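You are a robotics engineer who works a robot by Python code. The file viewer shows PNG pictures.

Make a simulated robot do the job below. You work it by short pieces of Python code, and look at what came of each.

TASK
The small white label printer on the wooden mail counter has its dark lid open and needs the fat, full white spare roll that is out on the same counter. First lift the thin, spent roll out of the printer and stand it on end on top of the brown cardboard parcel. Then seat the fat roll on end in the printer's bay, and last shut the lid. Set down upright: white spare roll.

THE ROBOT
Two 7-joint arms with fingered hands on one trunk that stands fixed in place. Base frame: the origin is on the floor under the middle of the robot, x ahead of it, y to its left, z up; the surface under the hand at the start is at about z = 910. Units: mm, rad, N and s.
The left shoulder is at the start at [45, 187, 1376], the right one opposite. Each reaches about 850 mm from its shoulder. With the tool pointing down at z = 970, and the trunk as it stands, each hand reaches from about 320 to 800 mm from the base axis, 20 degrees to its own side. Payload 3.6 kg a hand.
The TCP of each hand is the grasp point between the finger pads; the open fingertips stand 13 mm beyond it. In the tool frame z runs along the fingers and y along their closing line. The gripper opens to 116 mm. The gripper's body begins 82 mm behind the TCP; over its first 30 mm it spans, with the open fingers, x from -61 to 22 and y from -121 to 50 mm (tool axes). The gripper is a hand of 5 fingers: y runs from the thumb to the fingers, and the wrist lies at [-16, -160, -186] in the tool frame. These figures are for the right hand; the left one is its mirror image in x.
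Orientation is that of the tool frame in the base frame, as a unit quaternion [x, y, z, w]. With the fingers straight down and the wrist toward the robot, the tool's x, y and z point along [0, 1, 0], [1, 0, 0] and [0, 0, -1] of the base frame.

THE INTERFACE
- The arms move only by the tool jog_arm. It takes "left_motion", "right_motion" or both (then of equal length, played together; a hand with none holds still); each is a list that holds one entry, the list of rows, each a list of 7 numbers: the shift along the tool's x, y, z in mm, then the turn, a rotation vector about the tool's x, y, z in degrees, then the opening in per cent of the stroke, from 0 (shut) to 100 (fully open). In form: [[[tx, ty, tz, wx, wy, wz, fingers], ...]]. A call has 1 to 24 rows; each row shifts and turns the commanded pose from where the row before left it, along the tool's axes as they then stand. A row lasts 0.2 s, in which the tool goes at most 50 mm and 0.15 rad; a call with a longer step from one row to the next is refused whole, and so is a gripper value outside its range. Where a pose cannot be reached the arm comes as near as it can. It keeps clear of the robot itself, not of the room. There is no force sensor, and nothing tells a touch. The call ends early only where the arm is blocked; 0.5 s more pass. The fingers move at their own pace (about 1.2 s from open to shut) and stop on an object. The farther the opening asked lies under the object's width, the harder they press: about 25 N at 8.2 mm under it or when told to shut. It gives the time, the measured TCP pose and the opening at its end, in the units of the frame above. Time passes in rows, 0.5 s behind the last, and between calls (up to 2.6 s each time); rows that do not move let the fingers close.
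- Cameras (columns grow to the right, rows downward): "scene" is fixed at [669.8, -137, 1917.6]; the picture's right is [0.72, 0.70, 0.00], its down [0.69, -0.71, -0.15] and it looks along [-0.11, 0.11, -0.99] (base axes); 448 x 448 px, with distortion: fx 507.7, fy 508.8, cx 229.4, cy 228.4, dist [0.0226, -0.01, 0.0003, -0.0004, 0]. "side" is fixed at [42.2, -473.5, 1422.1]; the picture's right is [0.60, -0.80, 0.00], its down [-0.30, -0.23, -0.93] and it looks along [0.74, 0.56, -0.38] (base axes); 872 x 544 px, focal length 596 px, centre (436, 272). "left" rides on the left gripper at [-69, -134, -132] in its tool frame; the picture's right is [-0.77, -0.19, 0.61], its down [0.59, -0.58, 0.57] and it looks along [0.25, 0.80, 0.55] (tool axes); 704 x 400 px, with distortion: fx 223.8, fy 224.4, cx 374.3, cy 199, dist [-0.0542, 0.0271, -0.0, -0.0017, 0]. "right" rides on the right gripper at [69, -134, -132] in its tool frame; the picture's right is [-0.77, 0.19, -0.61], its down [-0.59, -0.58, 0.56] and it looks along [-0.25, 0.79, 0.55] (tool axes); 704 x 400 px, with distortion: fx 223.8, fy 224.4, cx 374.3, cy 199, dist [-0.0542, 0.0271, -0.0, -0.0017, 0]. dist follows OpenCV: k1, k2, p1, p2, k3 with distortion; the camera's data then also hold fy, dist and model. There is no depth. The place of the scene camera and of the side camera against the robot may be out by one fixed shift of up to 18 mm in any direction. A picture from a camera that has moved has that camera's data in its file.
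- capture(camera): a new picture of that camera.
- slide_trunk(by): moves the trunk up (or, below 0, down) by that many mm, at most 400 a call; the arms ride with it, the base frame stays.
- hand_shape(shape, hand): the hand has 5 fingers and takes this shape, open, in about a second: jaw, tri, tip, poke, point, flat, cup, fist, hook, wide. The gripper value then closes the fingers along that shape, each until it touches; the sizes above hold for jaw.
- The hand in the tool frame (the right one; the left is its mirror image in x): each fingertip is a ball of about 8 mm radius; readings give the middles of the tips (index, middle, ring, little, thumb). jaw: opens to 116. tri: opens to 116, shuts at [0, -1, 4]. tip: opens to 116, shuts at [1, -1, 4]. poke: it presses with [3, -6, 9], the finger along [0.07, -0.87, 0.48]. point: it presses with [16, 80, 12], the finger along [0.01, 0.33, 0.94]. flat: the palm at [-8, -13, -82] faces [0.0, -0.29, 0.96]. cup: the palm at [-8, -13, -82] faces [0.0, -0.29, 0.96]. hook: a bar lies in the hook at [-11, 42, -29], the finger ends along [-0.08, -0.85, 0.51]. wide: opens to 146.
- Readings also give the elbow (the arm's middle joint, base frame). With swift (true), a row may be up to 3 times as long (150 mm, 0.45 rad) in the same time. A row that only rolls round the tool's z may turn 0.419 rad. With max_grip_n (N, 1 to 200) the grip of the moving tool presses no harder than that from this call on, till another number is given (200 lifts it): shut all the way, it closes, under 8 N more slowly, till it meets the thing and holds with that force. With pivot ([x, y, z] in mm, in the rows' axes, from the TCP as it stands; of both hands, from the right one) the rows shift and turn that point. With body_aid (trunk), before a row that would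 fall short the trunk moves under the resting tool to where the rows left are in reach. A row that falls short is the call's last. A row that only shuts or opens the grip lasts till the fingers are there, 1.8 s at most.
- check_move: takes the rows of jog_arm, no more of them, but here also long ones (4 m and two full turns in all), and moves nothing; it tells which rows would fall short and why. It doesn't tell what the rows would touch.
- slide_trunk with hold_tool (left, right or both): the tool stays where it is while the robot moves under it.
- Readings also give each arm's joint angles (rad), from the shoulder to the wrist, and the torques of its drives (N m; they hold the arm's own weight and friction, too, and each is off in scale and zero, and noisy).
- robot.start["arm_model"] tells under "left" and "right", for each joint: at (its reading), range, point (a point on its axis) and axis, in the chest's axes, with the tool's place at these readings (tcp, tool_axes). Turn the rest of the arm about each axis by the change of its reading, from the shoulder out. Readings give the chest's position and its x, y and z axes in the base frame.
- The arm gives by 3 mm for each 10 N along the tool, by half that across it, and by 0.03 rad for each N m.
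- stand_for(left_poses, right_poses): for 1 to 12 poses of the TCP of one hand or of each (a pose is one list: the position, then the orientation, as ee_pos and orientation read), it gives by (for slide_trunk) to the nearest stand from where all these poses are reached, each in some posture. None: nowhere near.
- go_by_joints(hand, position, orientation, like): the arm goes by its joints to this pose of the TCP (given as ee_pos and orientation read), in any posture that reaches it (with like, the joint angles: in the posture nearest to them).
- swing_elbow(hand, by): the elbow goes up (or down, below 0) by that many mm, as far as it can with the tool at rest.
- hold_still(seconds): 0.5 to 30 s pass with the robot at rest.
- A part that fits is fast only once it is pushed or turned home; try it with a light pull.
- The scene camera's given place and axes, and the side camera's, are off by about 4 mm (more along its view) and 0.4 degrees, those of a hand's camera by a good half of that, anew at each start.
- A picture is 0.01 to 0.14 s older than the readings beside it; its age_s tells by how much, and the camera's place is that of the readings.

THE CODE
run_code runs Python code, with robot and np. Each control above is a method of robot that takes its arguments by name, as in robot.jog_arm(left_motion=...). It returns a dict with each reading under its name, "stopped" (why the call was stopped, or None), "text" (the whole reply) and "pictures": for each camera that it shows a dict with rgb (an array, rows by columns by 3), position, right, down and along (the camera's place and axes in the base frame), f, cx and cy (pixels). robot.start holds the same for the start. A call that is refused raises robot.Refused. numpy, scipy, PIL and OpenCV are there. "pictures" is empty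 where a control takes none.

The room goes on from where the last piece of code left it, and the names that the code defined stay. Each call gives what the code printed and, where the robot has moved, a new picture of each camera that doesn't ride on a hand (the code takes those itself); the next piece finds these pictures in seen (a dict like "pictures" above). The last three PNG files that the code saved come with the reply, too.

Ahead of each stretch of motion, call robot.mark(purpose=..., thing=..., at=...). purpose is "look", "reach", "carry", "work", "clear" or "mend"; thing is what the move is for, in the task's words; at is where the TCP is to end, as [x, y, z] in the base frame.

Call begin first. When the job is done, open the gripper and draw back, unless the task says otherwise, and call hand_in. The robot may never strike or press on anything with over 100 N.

Request:
begin()

```text
The code runs in /workdir/runs/start0.
t: 0.0
left_ee_pos: [488.5, 104.5, 1333.8]
left_orientation: [0.706, 0.708, 0.001, -0.001]
left_opening: 115.8
left_shape: jaw
left_fingertips: [[-9.3, 65.2, 5.7], [10.5, 66.0, 5.2], [27.8, 65.9, 0.2], [44.0, 65.8, -20.3], [0.0, -67.6, 3.7]]
left_joint angles: [1.573, 1.182, -0.918, 2.26, 1.18, -1.644, 1.381]
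left_joint torques: [14.56, 4.7, 7.52, -0.13, -1.28, 0.26, 0.04]
left_elbow: [259.2, 396.3, 1456.9]
right_ee_pos: [447.2, -238.3, 1325.2]
right_orientation: [0.704, 0.71, 0.0, 0.001]
right_opening: 115.9
right_shape: jaw
right_fingertips: [[9.5, 65.3, 5.0], [-9.6, 66.0, 5.5], [-27.7, 65.8, -0.3], [-43.2, 65.6, -20.3], [-0.2, -67.1, 3.9]]
right_joint angles: [0.096, 2.166, 0.293, 2.33, 1.491, -0.894, 1.121]
right_joint torques: [6.15, 7.04, 5.38, -4.03, -0.93, 0.72, -0.08]
right_elbow: [48.5, -447.1, 1539.9]
trunk travel left (down, up): [-550.0, 212.0]
chest position: [24.1, 0.5, 1359.1]
chest axes: [[0.9996, 0.0004, -0.0297], [-0.0004, 1.0, 0.0], [0.0297, 0.0, 0.9996]]
at 0 s; pictures: scene, side
```

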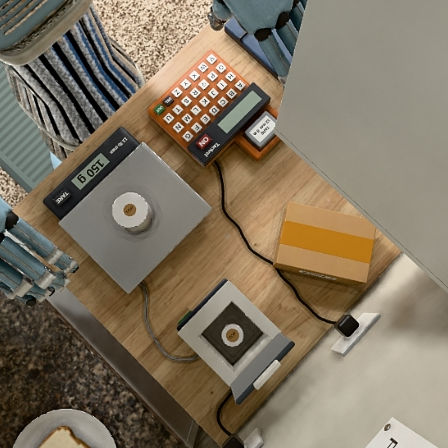

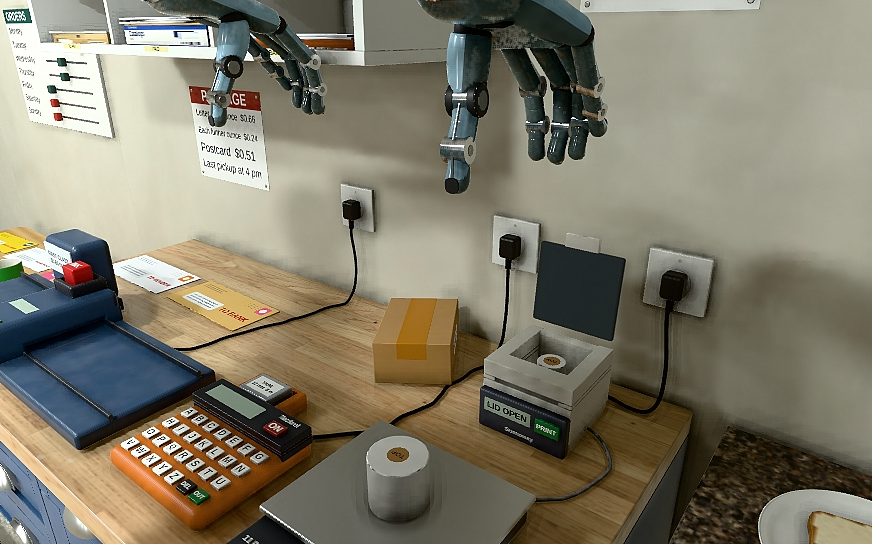

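```python
from PIL import Image
import cv2, json
print(robot.start.keys())
P = robot.start['pictures']
for k,v in P.items():
    print(k, {a:(b if a!='rgb' else b.shape) for a,b in v.items()})
print(robot.start['arm_model'])
def up(rgb, box, s, name):
    im = Image.fromarray(rgb).crop(box)
    im = im.resize((int(im.width*s), int(im.height*s)), Image.BICUBIC)
    im.save(name)
up(P['scene']['rgb'],(0,0,448,448),2.5,'scene.png')
up(P['side']['rgb'],(340,200,700,544),3,'side.png')
```

```text
dict_keys(['stopped', 'text', 't', 'left_ee_pos', 'left_orientation', 'left_opening', 'left_shape', 'left_fingertips', 'left_joint angles', 'left_joint torques', 'left_elbow', 'right_ee_pos', 'right_orientation', 'right_opening', 'right_shape', 'right_fingertips', 'right_joint angles', 'right_joint torques', 'right_elbow', 'trunk travel left (down, up)', 'chest position', 'chest axes', 'pictures', 'arm_model'])
scene {'position': array([ 669.8, -137. , 1917.6]), 'right': array([0.7151, 0.699 , 0.    ]), 'down': array([ 0.6907, -0.7067, -0.1534]), 'along': array([-0.1072,  0.1097, -0.9882]), 'f': 507.7, 'cx': 229.4, 'cy': 228.4, 'fy': 508.8, 'dist': array([ 0.0226, -0.01  ,  0.0003, -0.0004,  0.    ]), 'model': 'radial', 'age_s': 0.081, 'rgb': (448, 448, 3)}
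right {'position': array([ 311.8, -170. , 1456.9]), 'right': array([ 0.193 , -0.7661,  0.6131]), 'down': array([-0.5706, -0.596 , -0.5651]), 'along': array([ 0.7983, -0.2408, -0.5521]), 'f': 223.8, 'cx': 374.3, 'cy': 199.0, 'fy': 224.4, 'dist': array([-0.0542,  0.0271, -0.    , -0.0017,  0.    ]), 'model': 'radial', 'age_s': 0.081, 'rgb': (400, 704, 3)}
left {'position': array([ 356.7,   34.4, 1466.6]), 'right': array([-0.1845, -0.7668, -0.6149]), 'down': array([-0.5789,  0.5904, -0.5625]), 'along': array([ 0.7942,  0.2522, -0.5528]), 'f': 223.8, 'cx': 374.3, 'cy': 199.0, 'fy': 224.4, 'dist': array([-0.0542,  0.0271, -0.    , -0.0017,  0.    ]), 'model': 'radial', 'age_s': 0.089, 'rgb': (400, 704, 3)}
side {'position': array([  42.2, -473.5, 1422.1]), 'right': array([ 0.6042, -0.7968,  0.    ]), 'down': array([-0.2994, -0.2271, -0.9267]), 'along': array([ 0.7384,  0.56  , -0.3758]), 'f': 595.7, 'cx': 436.0, 'cy': 272.0, 'age_s': 0.083, 'rgb': (544, 872, 3)}
{'left': {'at': [1.57289, 1.18211, -0.91804, 2.25933, 1.18002, -1.64323, 1.38003], 'range': [[-1.15192, 2.96706], [-0.40143, 2.56563], [-2.56563, 2.56563], [0.03491, 2.51327], [-2.86234, 2.86234], [-2.00713, 2.00713], [-3.00197, 3.00197]], 'point': [[1.4, 124.6, -2.0], [21.3, 186.7, 17.5], [80.5, 255.7, 39.8], [236.2, 397.4, 104.6], [267.8, 311.4, 135.6], [280.8, 119.5, 172.6], [323.2, 119.7, 137.6]], 'axis': [[0.0041, -0.9553, -0.2955], [-0.0151, -0.2955, 0.9552], [-0.6323, -0.7372, -0.2381], [0.4825, -0.1343, -0.8655], [-0.0662, 0.9798, -0.1889], [-0.6237, -0.1885, -0.7586], [-0.772, -0.0035, 0.6356]], 'slides': [False, False, False, False, False, False, False], 'tcp': [449.0, 104.2, -6.5], 'tool_axes': [[-0.002, 1.0, 0.0032], [0.999, 0.0018, 0.0442], [0.0442, 0.0033, -0.999]]}, 'right': {'at': [0.09582, 2.1656, 0.29391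, 2.32967, 1.49103, -0.89291, 1.12068], 'range': [[-1.15192, 2.96706], [-0.40143, 2.56563], [-2.56563, 2.56563], [0.03491, 2.51327], [-2.86234, 2.86234], [-2.00713, 2.00713], [-3.00197, 3.00197]], 'point': [[1.4, -124.6, -2.0], [3.4, -192.6, -1.9], [0.0, -270.1, 50.4], [19.2, -445.6, 182.3], [100.8, -394.2, 188.1], [236.5, -255.6, 161.0], [279.0, -255.3, 126.1]], 'axis': [[-0.0041, -0.9553, 0.2955], [-0.9941, -0.0283, -0.105], [-0.0355, -0.8287, 0.5586], [-0.3864, 0.5269, 0.757], [0.6931, 0.7074, -0.1385], [0.5758, -0.4277, 0.6969], [0.7725, 0.0053, -0.635]], 'slides': [False, False, False, False, False, False, False], 'tcp': [404.7, -238.4, -18.0], 'tool_axes': [[-0.0094, 1.0, -0.003], [0.9989, 0.0095, 0.045], [0.0451, -0.0026, -0.999]]}}
at 0 s; pictures: scene.png, side.png
```

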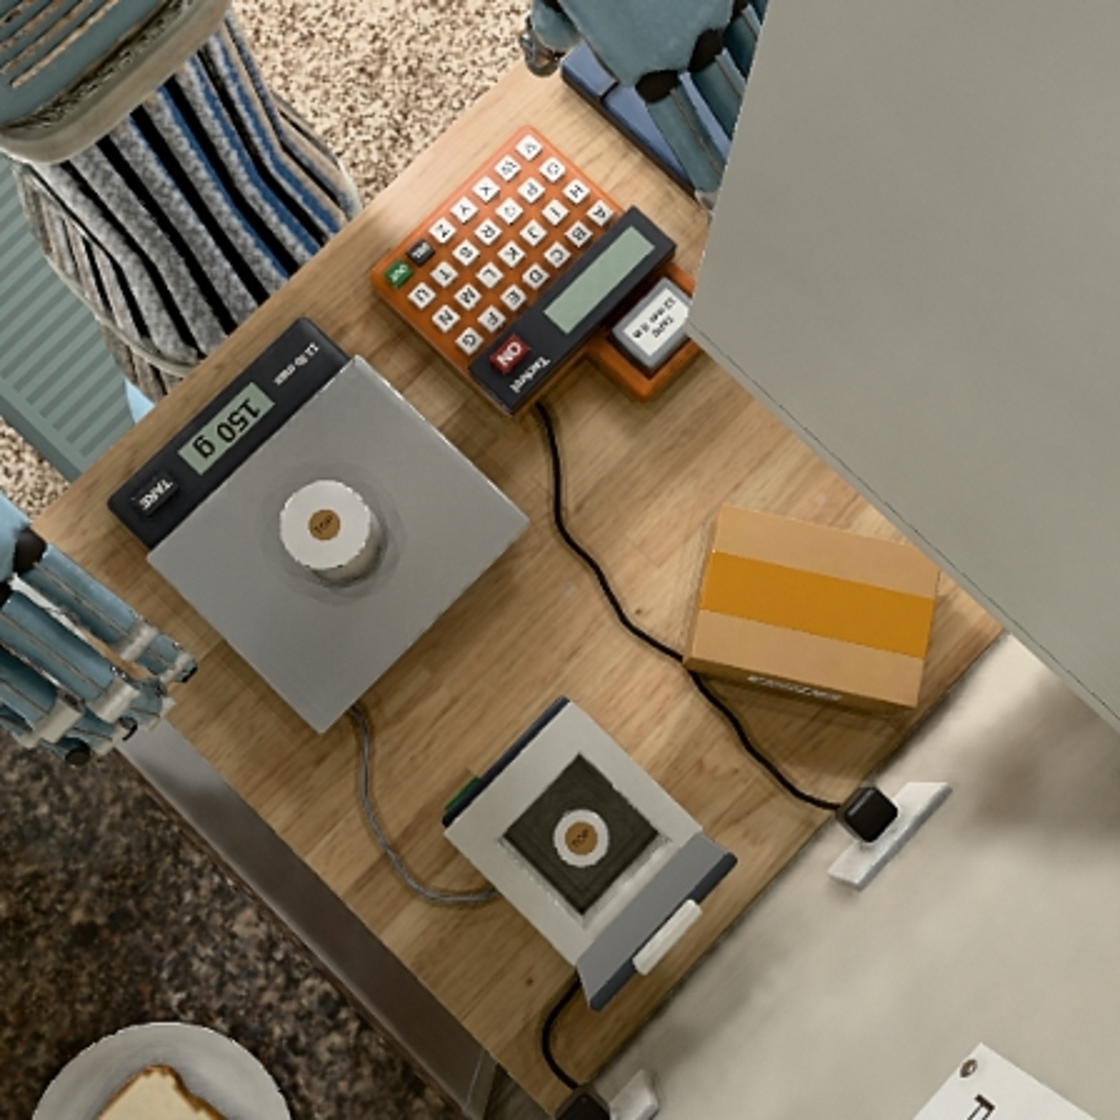

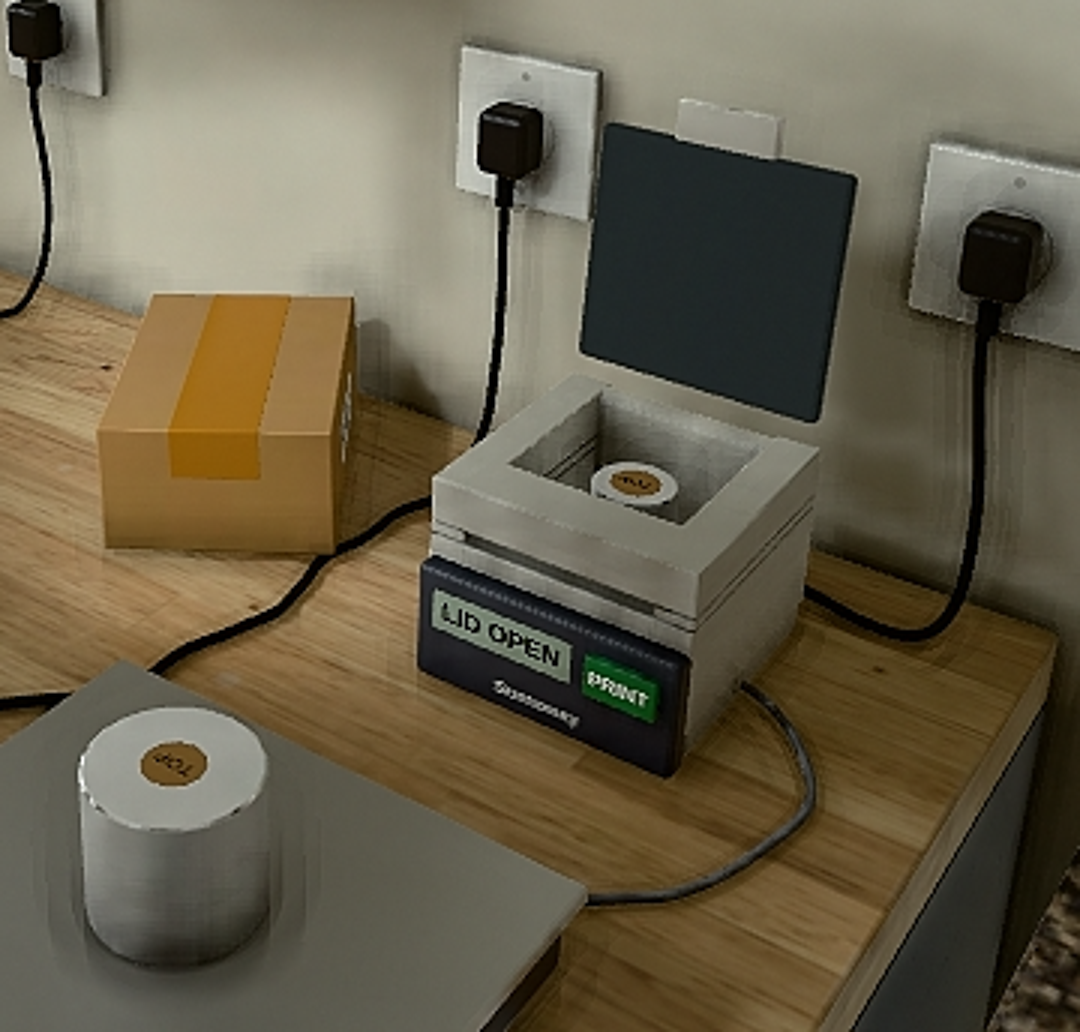

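```python
up(P['right']['rgb'],(0,0,704,400),2,'r.png')
up(P['left']['rgb'],(0,0,704,400),2,'l.png')
up(P['scene']['rgb'],(165,265,305,415),8,'scene.png')
```

```text
at 0 s; pictures: r.png, l.png, scene.png
```

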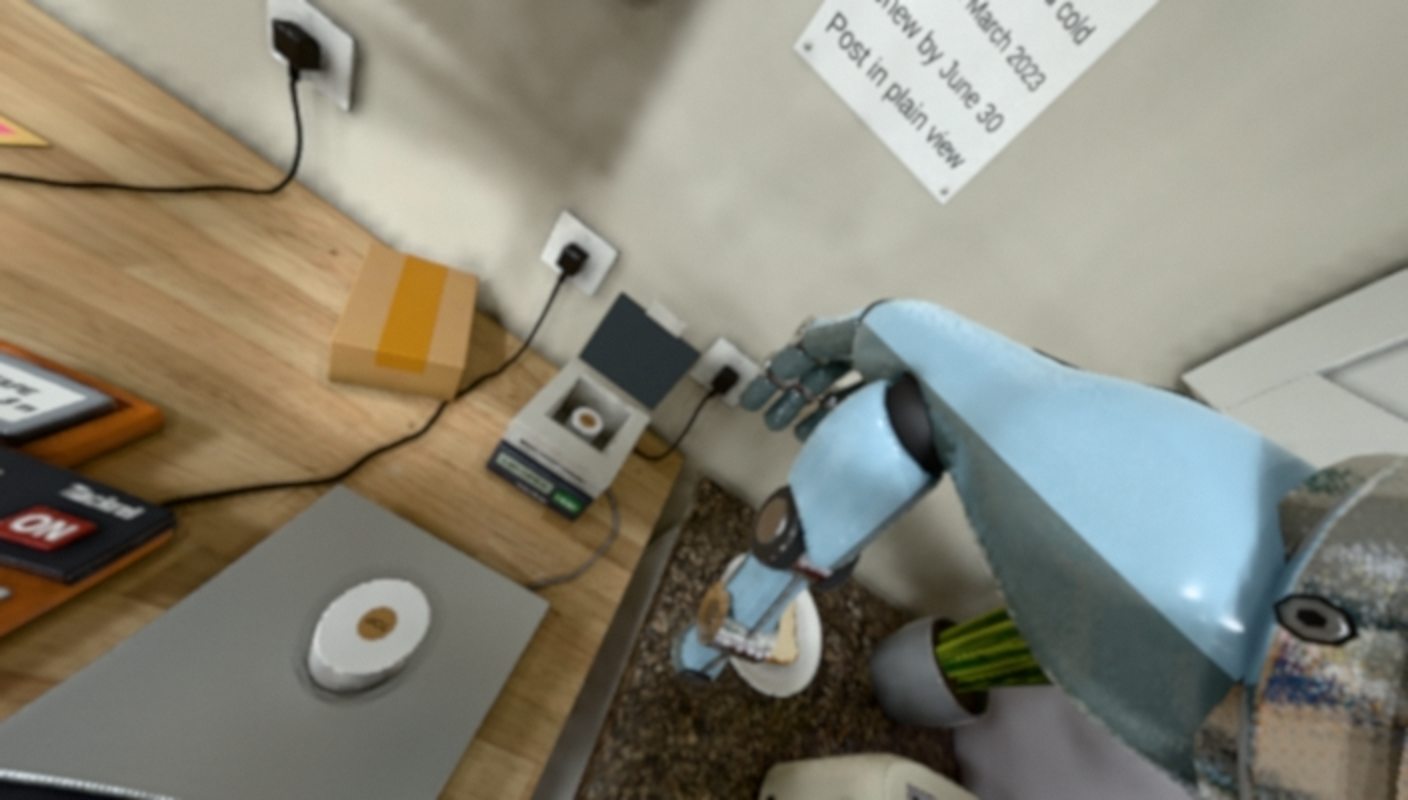

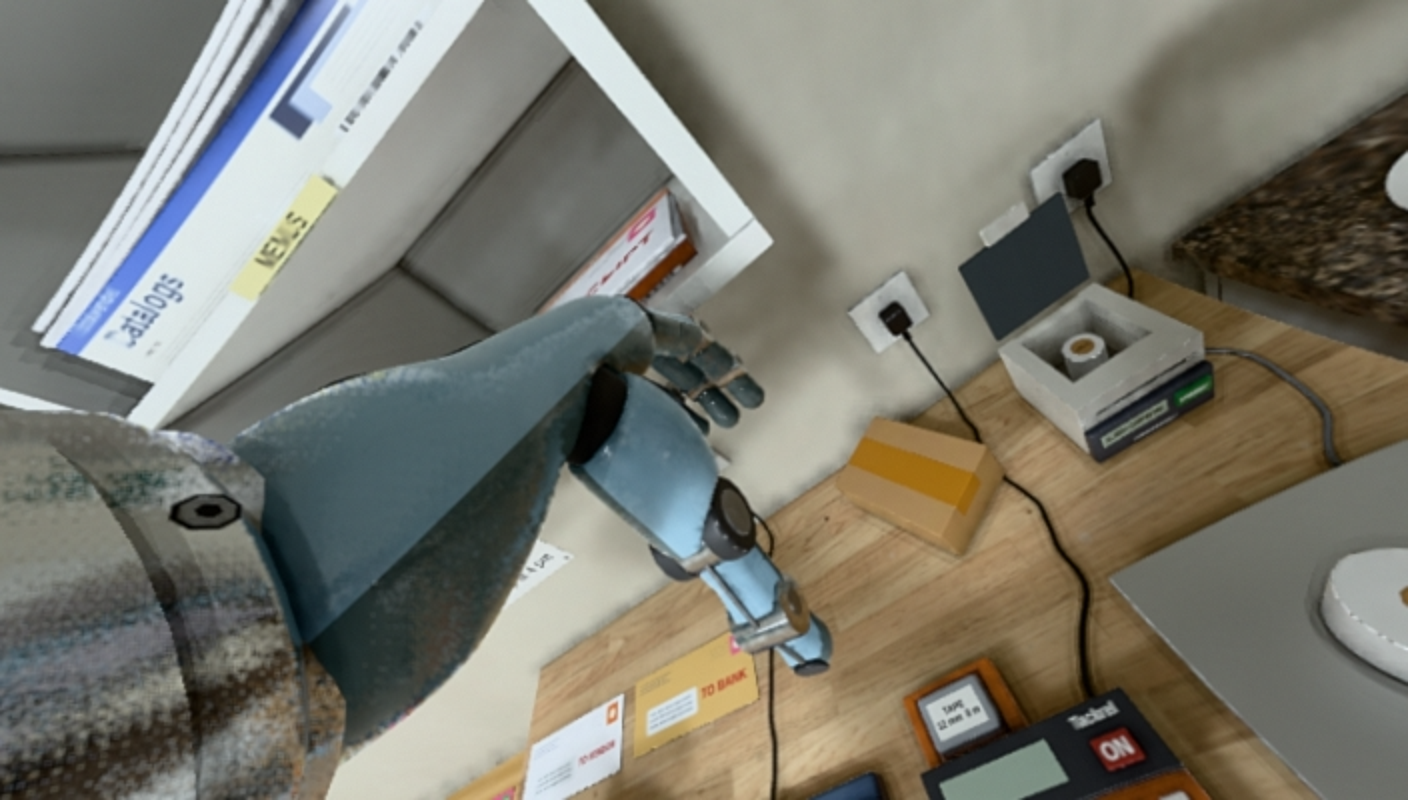

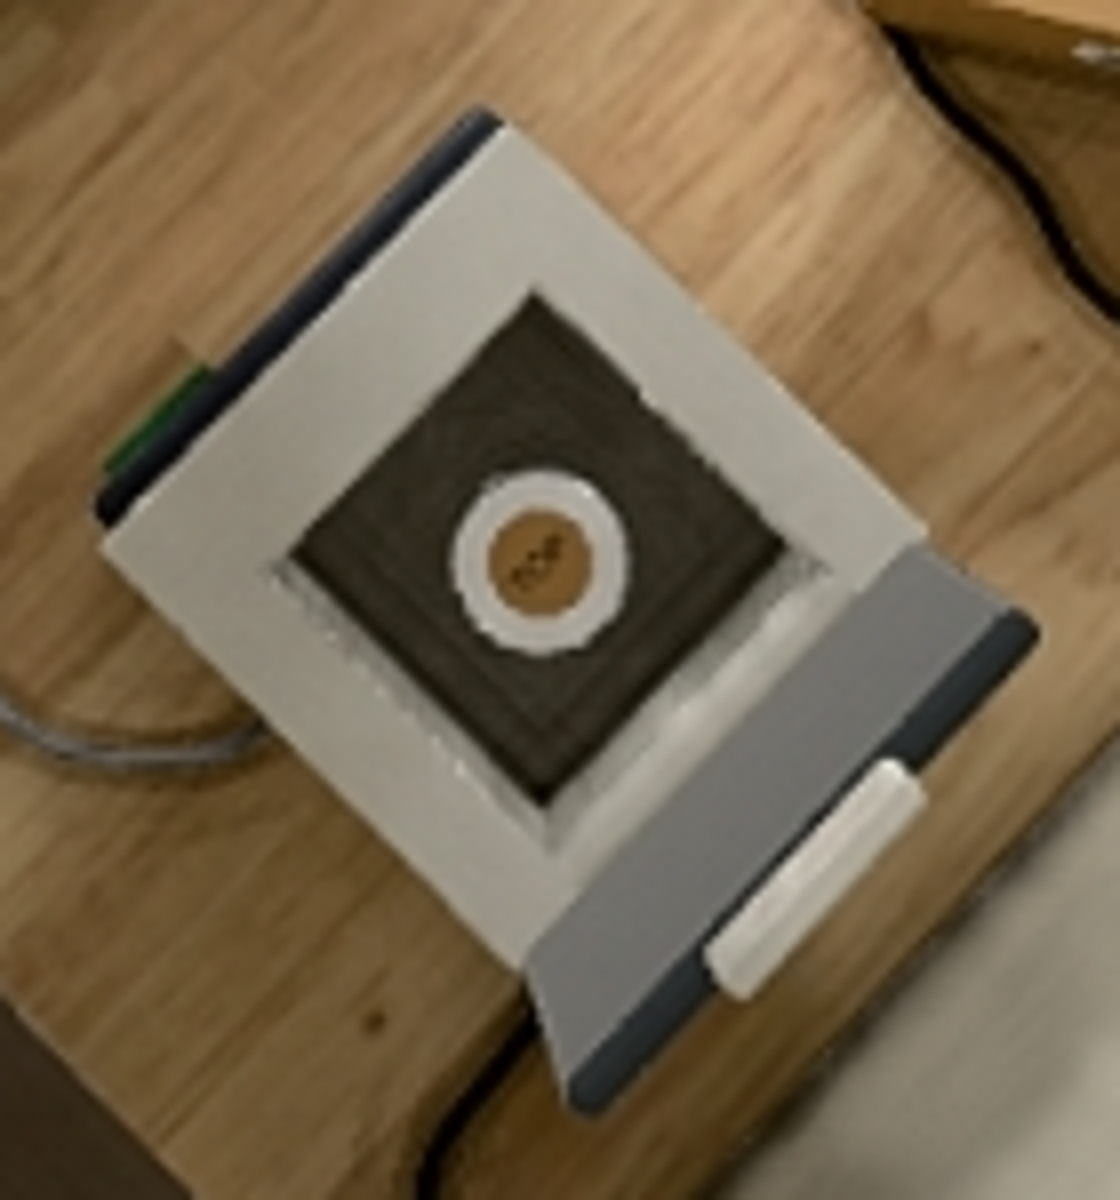

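```python
from PIL import ImageDraw
from scipy.spatial.transform import Rotation as Rot
from scipy.optimize import least_squares
np.set_printoptions(precision=1, suppress=True, linewidth=160)
def Kd(c):
    K=np.array([[c['f'],0,c['cx']],[0,c.get('fy',c['f']),c['cy']],[0,0,1.]])
    return K, np.array(c.get('dist',np.zeros(5)),float)
def Rc(c):
    R=np.array([c['right'],c['down'],c['along']],float)
    u,s,vt=np.linalg.svd(R); return u@vt
def proj(c,X):
    X=np.atleast_2d(np.array(X,float))
    K,d=Kd(c); Y=(X-np.array(c['position']))@Rc(c).T
    x=Y[:,0]/Y[:,2]; y=Y[:,1]/Y[:,2]; r2=x*x+y*y
    rad=1+d[0]*r2+d[1]*r2**2+d[4]*r2**3
    xd=x*rad+2*d[2]*x*y+d[3]*(r2+2*x*x); yd=y*rad+d[2]*(r2+2*y*y)+2*d[3]*x*y
    return np.stack([K[0,0]*xd+K[0,2],K[1,1]*yd+K[1,2]],1)
def ray(c,uv):
    K,d=Kd(c)
    p=cv2.undistortPointsIter(np.array(uv,float).reshape(1,1,2),K,d,None,None,(cv2.TERM_CRITERIA_COUNT,100,0)).ravel()
    v=Rc(c).T@np.array([p[0],p[1],1]); return np.array(c['position'],float), v/np.linalg.norm(v)
def atz(c,uv,z):
    o,v=ray(c,uv); return o+v*(z-o[2])/v[2]
def tri(obs):
    A=np.zeros((3,3));b=np.zeros(3)
    for c,uv in obs:
        o,v=ray(c,uv); M=np.eye(3)-np.outer(v,v); A+=M; b+=M@o
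    X=np.linalg.solve(A,b)
    return X,[ (proj(c,X)[0]-np.array(uv)).round(1).tolist() for c,uv in obs]
def crop(c,box,s,name,grid=10,pts=None,lines=None,gamma=1.0):
    rgb=c['rgb']
    if gamma!=1.0: rgb=(255*(rgb/255.)**gamma)
    rgb=np.clip(rgb,0,255).astype(np.uint8)
    im=Image.fromarray(rgb).crop(box); im=im.resize((int(im.width*s),int(im.height*s)),Image.BICUBIC)
    d=ImageDraw.Draw(im)
    T=lambda u,v:((u-box[0]+.5)*s,(v-box[1]+.5)*s)
    if grid:
        for u in range((box[0]//grid+1)*grid,box[2],grid):
            x,_=T(u,0); d.line([(x,0),(x,8)],fill=(255,255,0)); d.text((x+2,8),str(u),fill=(255,255,0))
            for v in range((box[1]//grid+1)*grid,box[3],grid):
                x,y=T(u,v); d.ellipse([x-1,y-1,x+1,y+1],fill=(0,255,255))
        for v in range((box[1]//grid+1)*grid,box[3],grid):
            _,y=T(0,v); d.line([(0,y),(8,y)],fill=(255,255,0)); d.text((10,y-5),str(v),fill=(255,255,0))
    if pts is not None:
        for u,v in proj(c,pts):
            x,y=T(u,v); d.ellipse([x-3,y-3,x+3,y+3],outline=(255,0,0))
    if lines is not None:
        for L in lines:
            q=[T(u,v) for u,v in proj(c,L)]; d.line(q,fill=(255,0,0))
    im.save(name)
def cap(name,n=1):
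    cs=[]
    for i in range(n):
        r=robot.capture(camera=name); cs.append(r['pictures'][name])
    c=dict(cs[-1]); c['rgb']=np.mean([x['rgb'].astype(float) for x in cs],0); return c
C0={k:cap(k,4) for k in ['scene','side','left','right']}
crop(C0['side'],(470,220,640,470),5,'a.png',gamma=0.8)
crop(C0['right'],(230,135,360,270),8,'b.png')
crop(C0['left'],(470,90,620,240),8,'c.png')
```

```text
at 0 s; pictures: a.png, b.png, c.png
```

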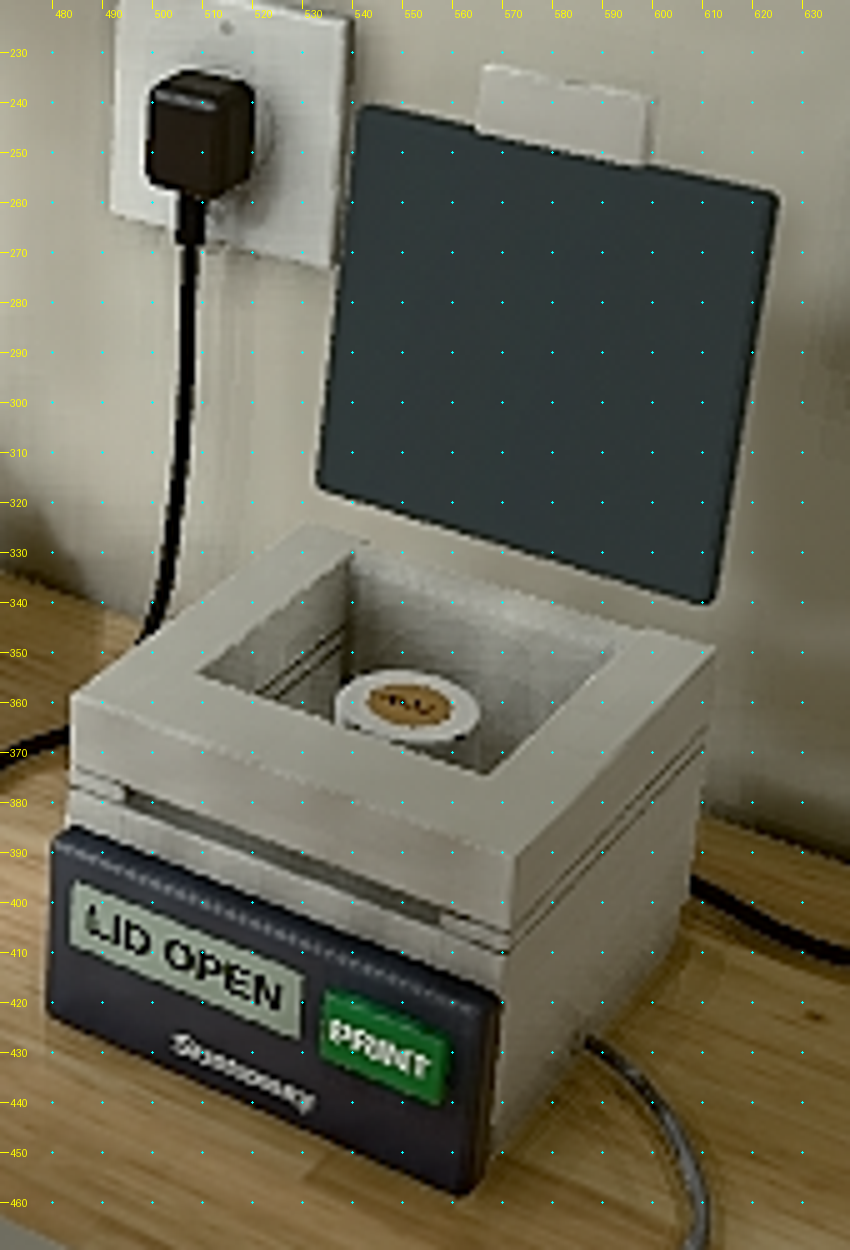

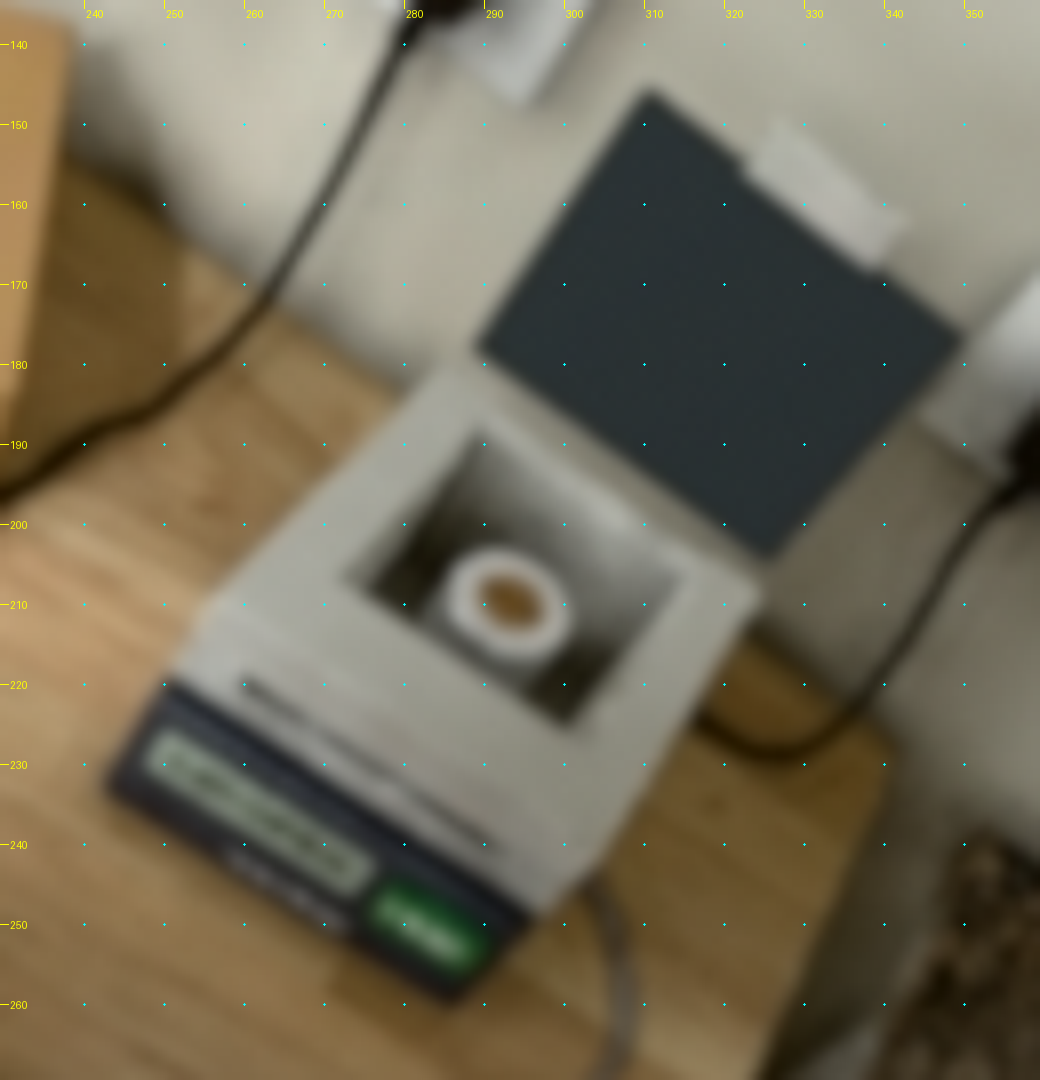

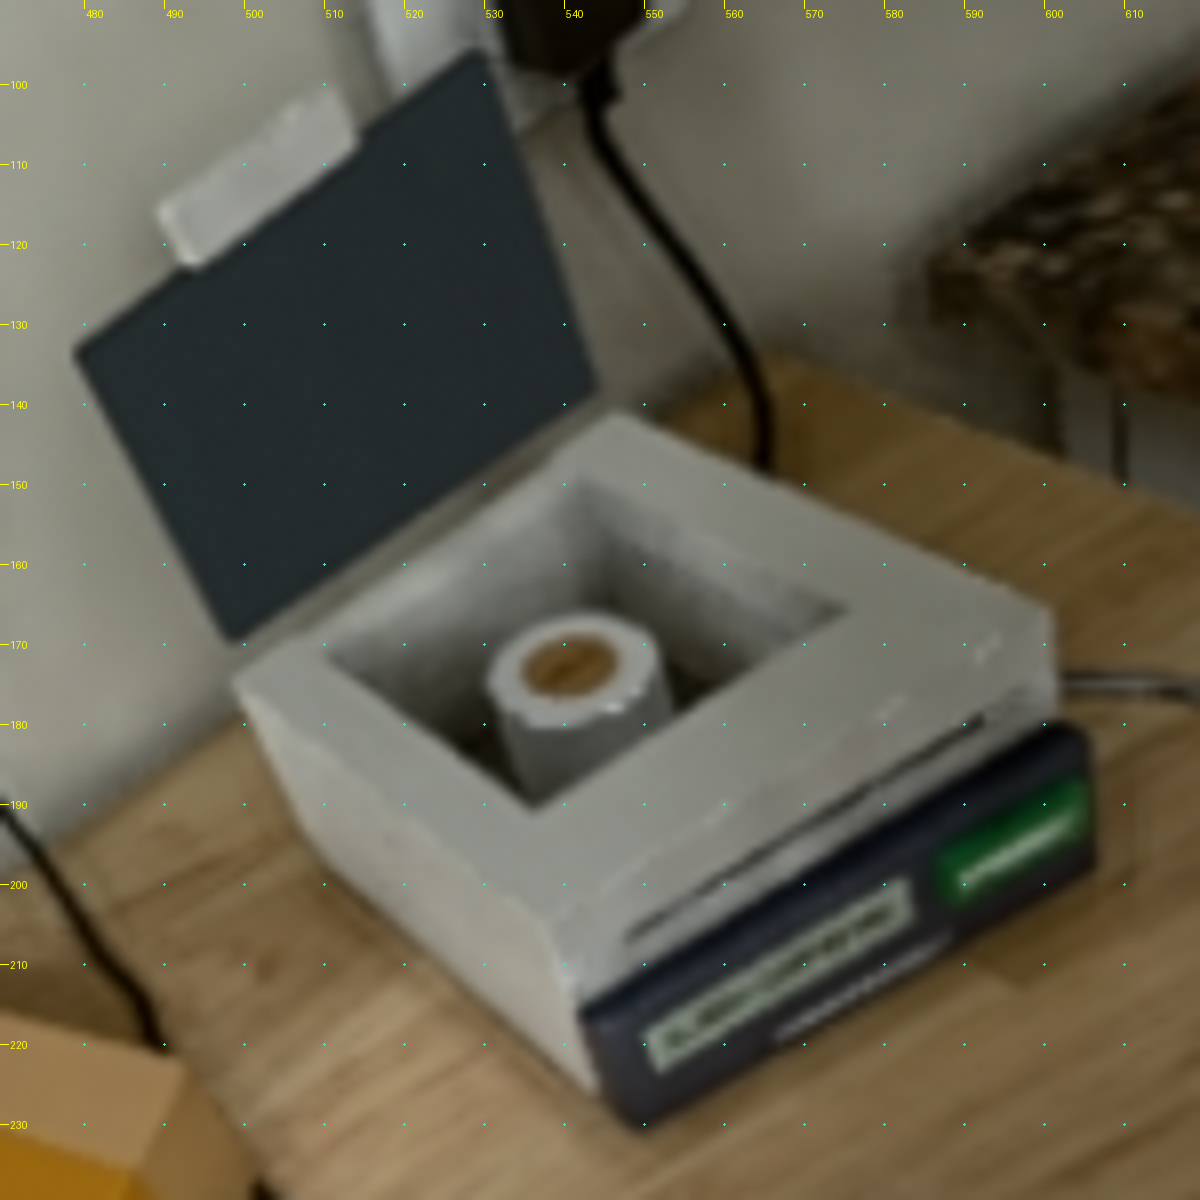

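```python
crop(C0['scene'],(165,265,305,415),8,'a.png',gamma=0.8)
crop(C0['scene'],(40,110,230,305),6,'b.png')
crop(C0['side'],(250,280,560,544),4,'c.png')
```

```text
at 0 s; pictures: a.png, b.png, c.png
```

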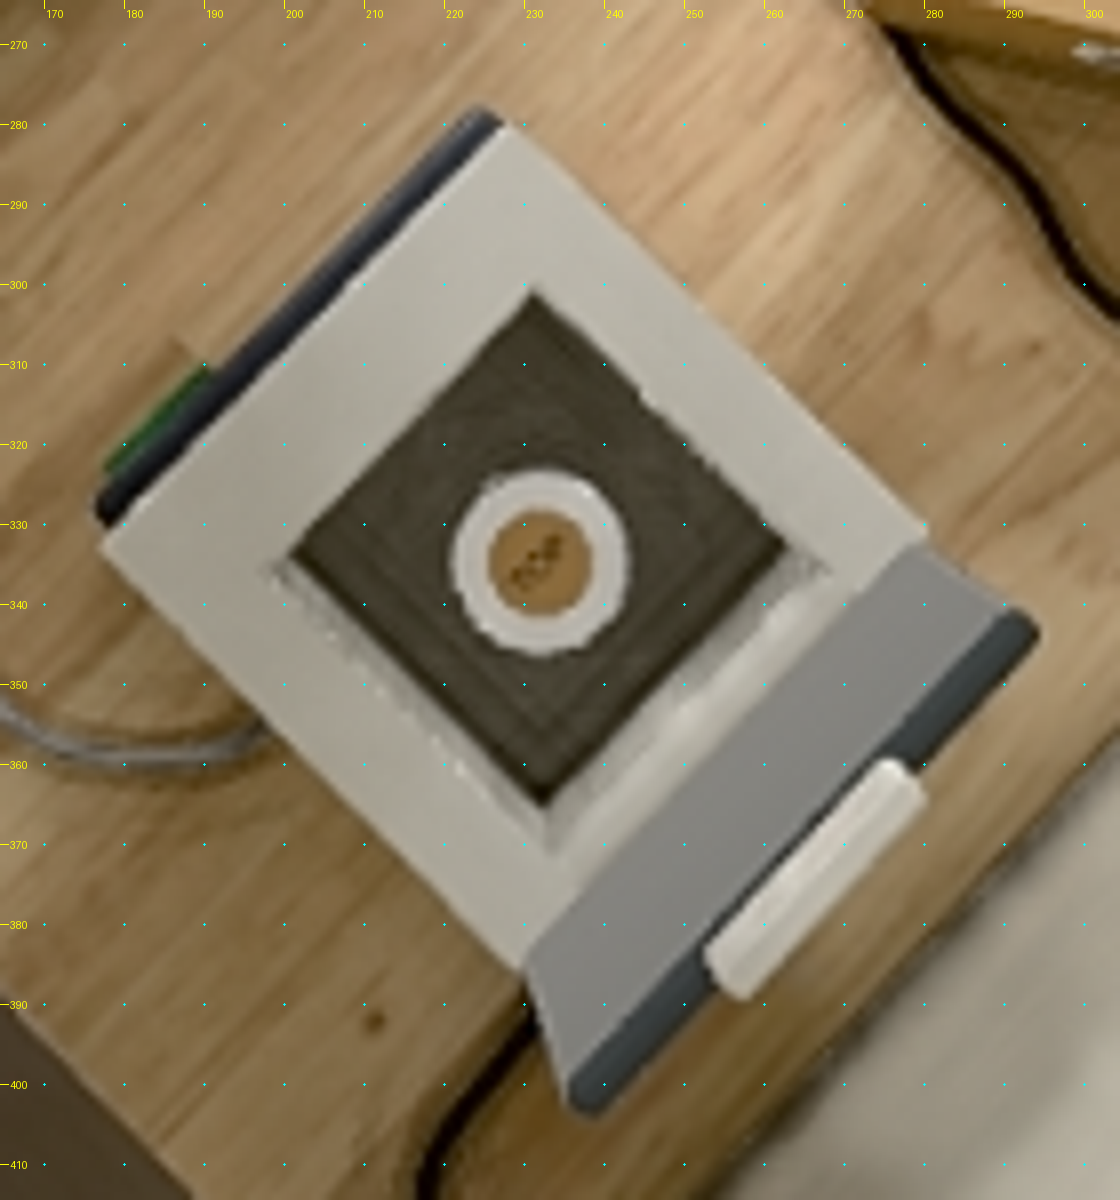

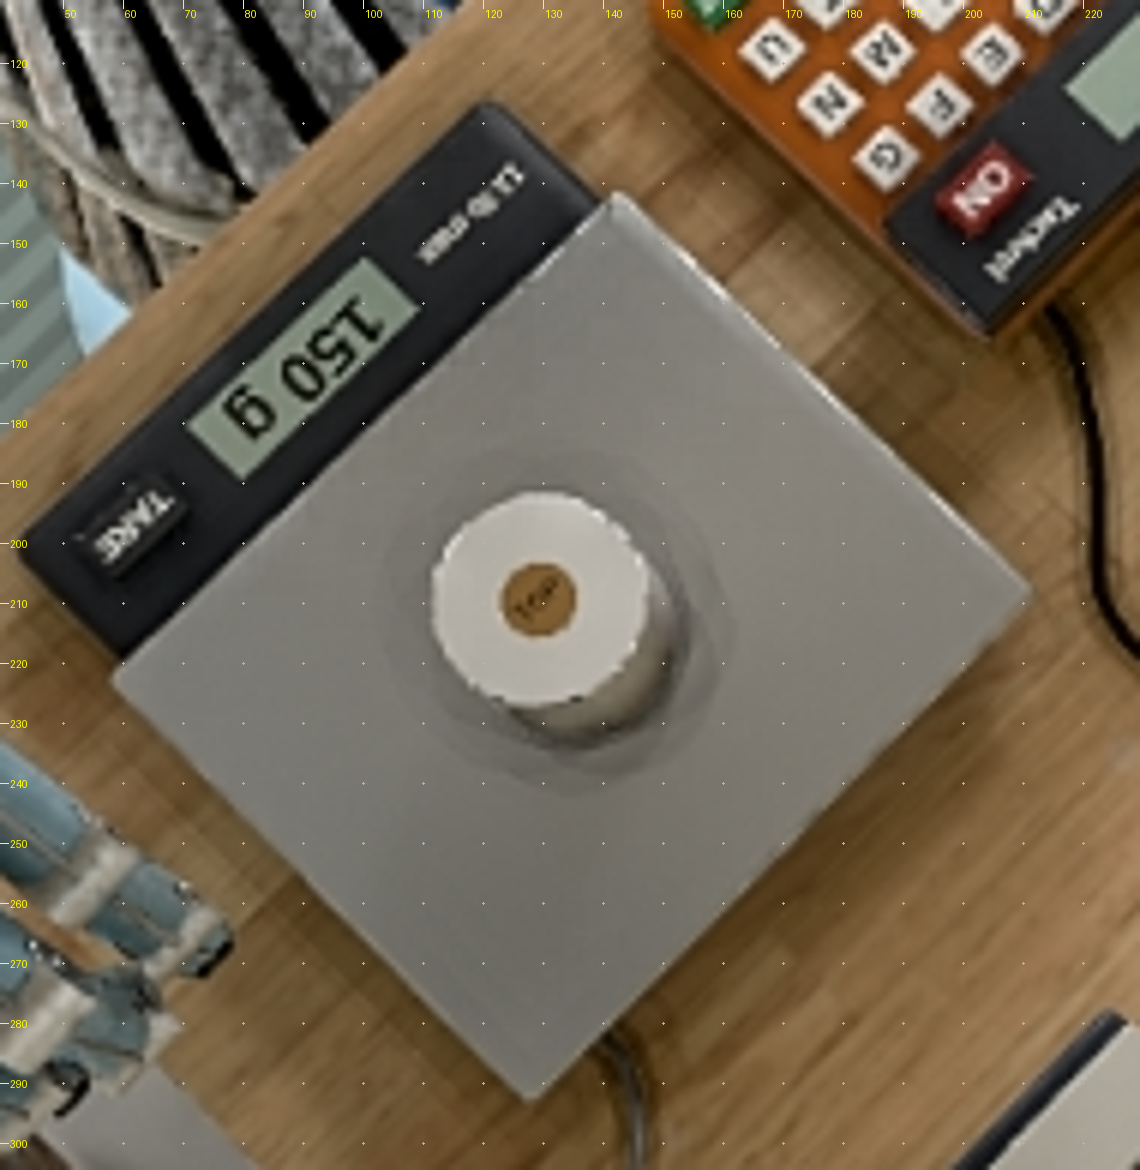

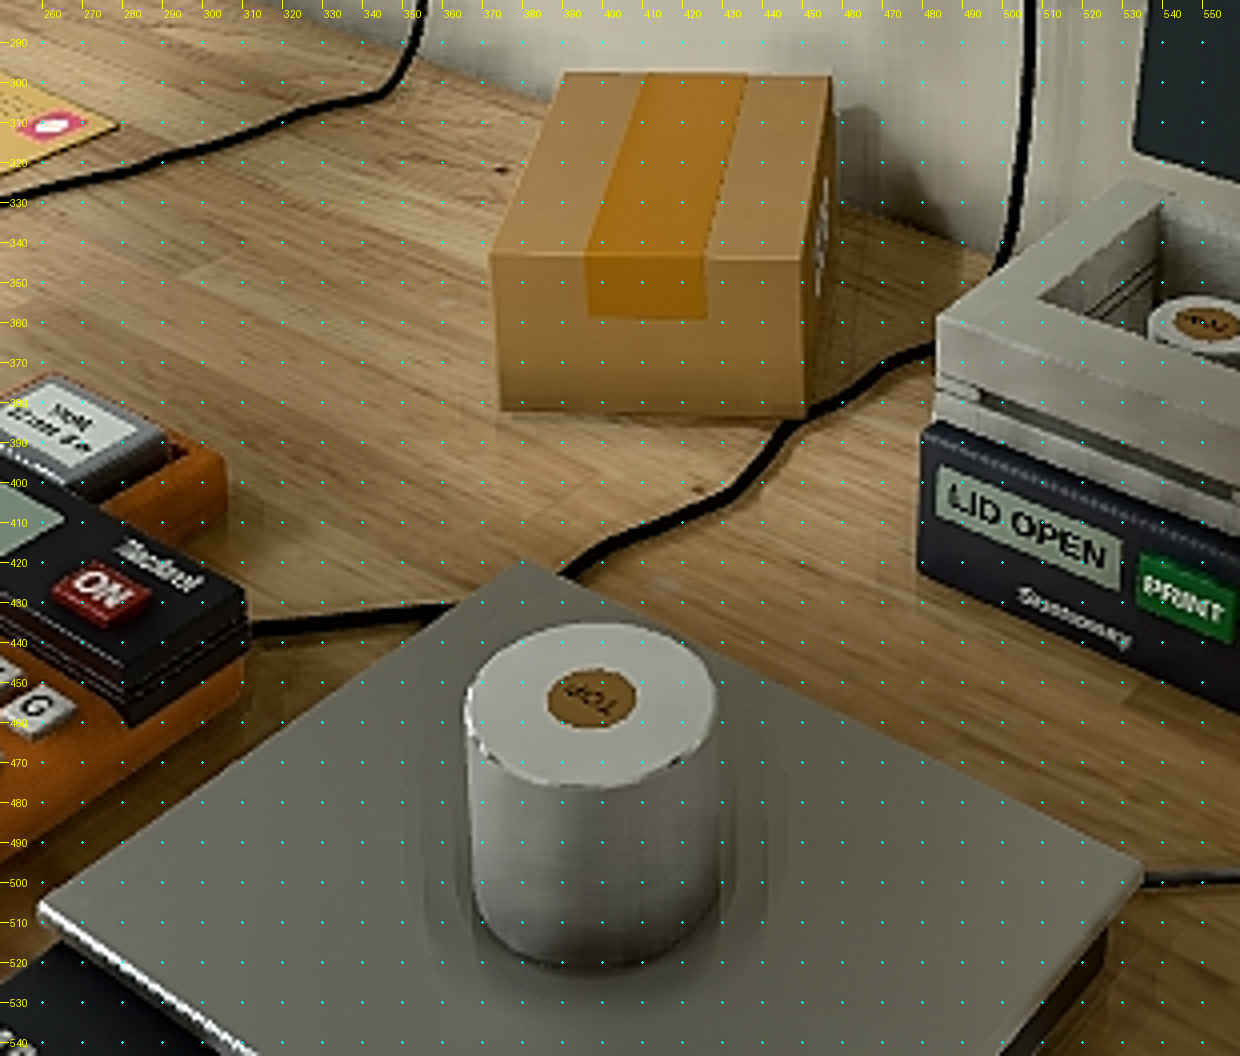

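```python
F={
'oFL':dict(scene=(227.8,280.0),side=(483.7,358.5),left=(537.5,205)),
'oFR':dict(scene=(177,332.8),side=(572.5,391),left=(600.8,165.5)),
'oBL':dict(scene=(280.5,330.5),side=(531,324),right=(285.5,179),left=(498.5,175)),
'oBR':dict(scene=(229.5,386),side=(612.5,349.5),right=(325,208.5),left=(546.5,140.5)),
'bFL':dict(scene=(231,300.5),side=(509,354.5),right=(271.5,207),left=(536,191)),
'bFR':dict(scene=(197.5,335.5),side=(567,374.5),right=(300.8,226),left=(576,165.5)),
'bBL':dict(scene=(268,335.7),side=(540,329),right=(289.5,187),left=(509.5,171.3)),
'bBR':dict(scene=(233.5,371.3),side=(594,348.5),right=(315.5,206),left=(541.5,149)),
'spent':dict(scene=(232,334.8),side=(551.3,360.5),right=(293.3,209.5),left=(540.7,172.8)),
'spare':dict(scene=(129.2,209.3),side=(397.4,454),right=(187.5,311.2)),
'lTL':dict(side=(541,240),right=(310.7,145.3),left=(478.3,133.5),scene=(291,340)),
'lTR':dict(side=(625.7,258),right=(350,177.3),left=(529.5,95),scene=(235,401)),
'lBL':dict(side=(532.5,317.5),right=(288.5,177.8),left=(498.3,170.3),scene=(278.5,332)),
'lBR':dict(side=(612,341),right=(325.5,205),left=(544.5,138.5),scene=(230,383.5)),
'scBL':dict(scene=(211.5,207.8),side=(380,419.5),right=(170.5,242),left=(555.5,289.5)),
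'scBR':dict(scene=(127.5,293.5),side=(535,495),right=(274.5,302)),
'scFL':dict(scene=(142.3,141),side=(258.5,506)),
'pFR':dict(scene=(273.3,264),side=(449.5,344.3)),
'pFL':dict(scene=(288.3,201.5),side=(371.8,342.8)),
'pBR':dict(scene=(366.3,283),side=(457.5,298.2)),
}
for k,o in F.items():
    X,e=tri([(C0[c],uv) for c,uv in o.items()])
    X2,e2=tri([(C0[c],uv) for c,uv in o.items() if c in('scene','side')])
    print(k,X,e,' fixed:',X2,e2)
crop(C0['scene'],(260,185,400,300),8,'a.png')
crop(C0['right'],(130,110,290,360),5,'b.png')
crop(C0['left'],(405,195,570,310),7,'c.png')
```

```text
oFL [ 636.3 -102.6 1014.4] [[1.6, -0.1], [-0.4, -0.3], [2.0, -0.2]]  fixed: [ 634.3 -104.7 1015.6] [[0.0, -0.1], [0.1, 0.0]]
oFR [ 637.3 -230.4 1013.1] [[1.7, 0.3], [-1.0, -0.0], [2.5, -0.6]]  fixed: [ 635.1 -232.2 1014.9] [[-0.1, 0.2], [-0.3, -0.0]]
oBL [ 764.1 -101.4 1014.8] [[1.8, 0.5], [-2.0, -0.9], [-0.5, 1.4], [0.8, -1.3]]  fixed: [ 761.8 -104.3 1015.3] [[-0.2, 0.8], [-1.0, -0.1]]
oBR [ 765.  -230.1 1014.1] [[1.6, 0.3], [-0.8, -0.5], [-0.4, 0.4], [1.5, -0.8]]  fixed: [ 762.7 -231.8 1014.9] [[-0.1, 0.2], [-0.2, -0.0]]
bFL [ 665.9 -123.4 1014.6] [[2.2, -0.2], [-1.0, -0.6], [0.1, 0.7], [1.9, -0.6]]  fixed: [ 663.4 -126.4 1015.9] [[0.0, -0.0], [0.0, 0.0]]
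bFR [ 666.4 -207.1 1015.1] [[2.3, -0.2], [-2.3, -1.2], [1.1, 1.9], [0.6, -0.5]]  fixed: [ 664.  -210.6 1015.9] [[-0.1, 0.3], [-0.5, -0.0]]
bBL [ 752.9 -122.9 1015.4] [[1.2, -0.2], [-1.7, 0.6], [0.4, 0.4], [0.6, -1.0]]  fixed: [ 751.8 -125.3 1017.6] [[-0.1, 0.4], [-0.5, -0.0]]
bBR [ 753.2 -207.1 1013. ] [[2.0, -0.0], [-1.6, -0.4], [0.4, 0.8], [1.3, -0.6]]  fixed: [ 750.7 -209.9 1014.4] [[-0.1, 0.3], [-0.3, -0.0]]
spent [ 708.9 -165.7 1000.3] [[1.9, 0.1], [-1.2, -0.7], [0.0, 0.8], [1.3, -0.6]]  fixed: [ 706.6 -168.2 1001.3] [[-0.1, 0.2], [-0.3, -0.0]]
spare [ 419.6 -137.1 1015. ] [[1.2, 0.1], [0.2, -1.5], [-0.3, 2.4]]  fixed: [ 417.9 -138.4 1014.8] [[0.0, -0.0], [0.1, 0.0]]
lTL [ 771.6 -105.4 1146.2] [[-1.5, -0.5], [-0.8, 0.3], [2.2, -1.2], [2.3, 0.7]]  fixed: [ 768.9 -108.  1146.7] [[-0.7, -0.0], [-0.2, 0.7]]
lTR [ 773.2 -226.4 1144.5] [[-3.3, 0.5], [0.4, 0.2], [2.2, -1.3], [2.2, 1.2]]  fixed: [ 770.3 -229.3 1146.6] [[-1.8, 0.1], [-0.6, 1.5]]
lBL [ 762.  -105.7 1028.1] [[-1.1, -1.1], [-0.5, 0.9], [1.5, -0.8], [2.1, 0.3]]  fixed: [ 759.4 -108.3 1028.2] [[-0.4, -0.0], [-0.1, 0.3]]
lBR [ 762.7 -225.9 1026.9] [[-2.9, -0.5], [-0.1, 1.0], [1.5, -1.2], [1.9, 1.1]]  fixed: [ 759.8 -228.7 1028.4] [[-1.6, -0.0], [-0.5, 1.2]]
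scBL [514.6 -24.3 953.5] [[1.2, 0.4], [0.4, -1.1], [-2.3, 1.3], [1.0, -0.7]]  fixed: [512.4 -25.5 953.6] [[-0.0, 0.0], [-0.1, -0.0]]
scBR [ 515.2 -250.9  952.9] [[0.9, -0.3], [0.3, -0.8], [0.3, 1.0]]  fixed: [ 514.2 -251.8  953.1] [[0.1, -0.4], [0.7, 0.1]]
scFL [321.  -25.6 954.2] [[0.0, -0.0], [0.0, 0.0]]  fixed: [321.  -25.6 954.2] [[0.0, -0.0], [0.0, 0.0]]
pFR [671.5 -23.7 993.3] [[0.2, -1.0], [1.3, 0.2]]  fixed: [671.5 -23.7 993.3] [[0.2, -1.0], [1.3, 0.2]]
pFL [612.1  79.5 987.8] [[0.0, -0.0], [0.0, 0.0]]  fixed: [612.1  79.5 987.8] [[0.0, -0.0], [0.0, 0.0]]
pBR [817.2  67.8 989.9] [[-0.1, 0.3], [-0.3, -0.0]]  fixed: [817.2  67.8 989.9] [[-0.1, 0.3], [-0.3, -0.0]]
at 0 s; pictures: a.png, b.png, c.png
```

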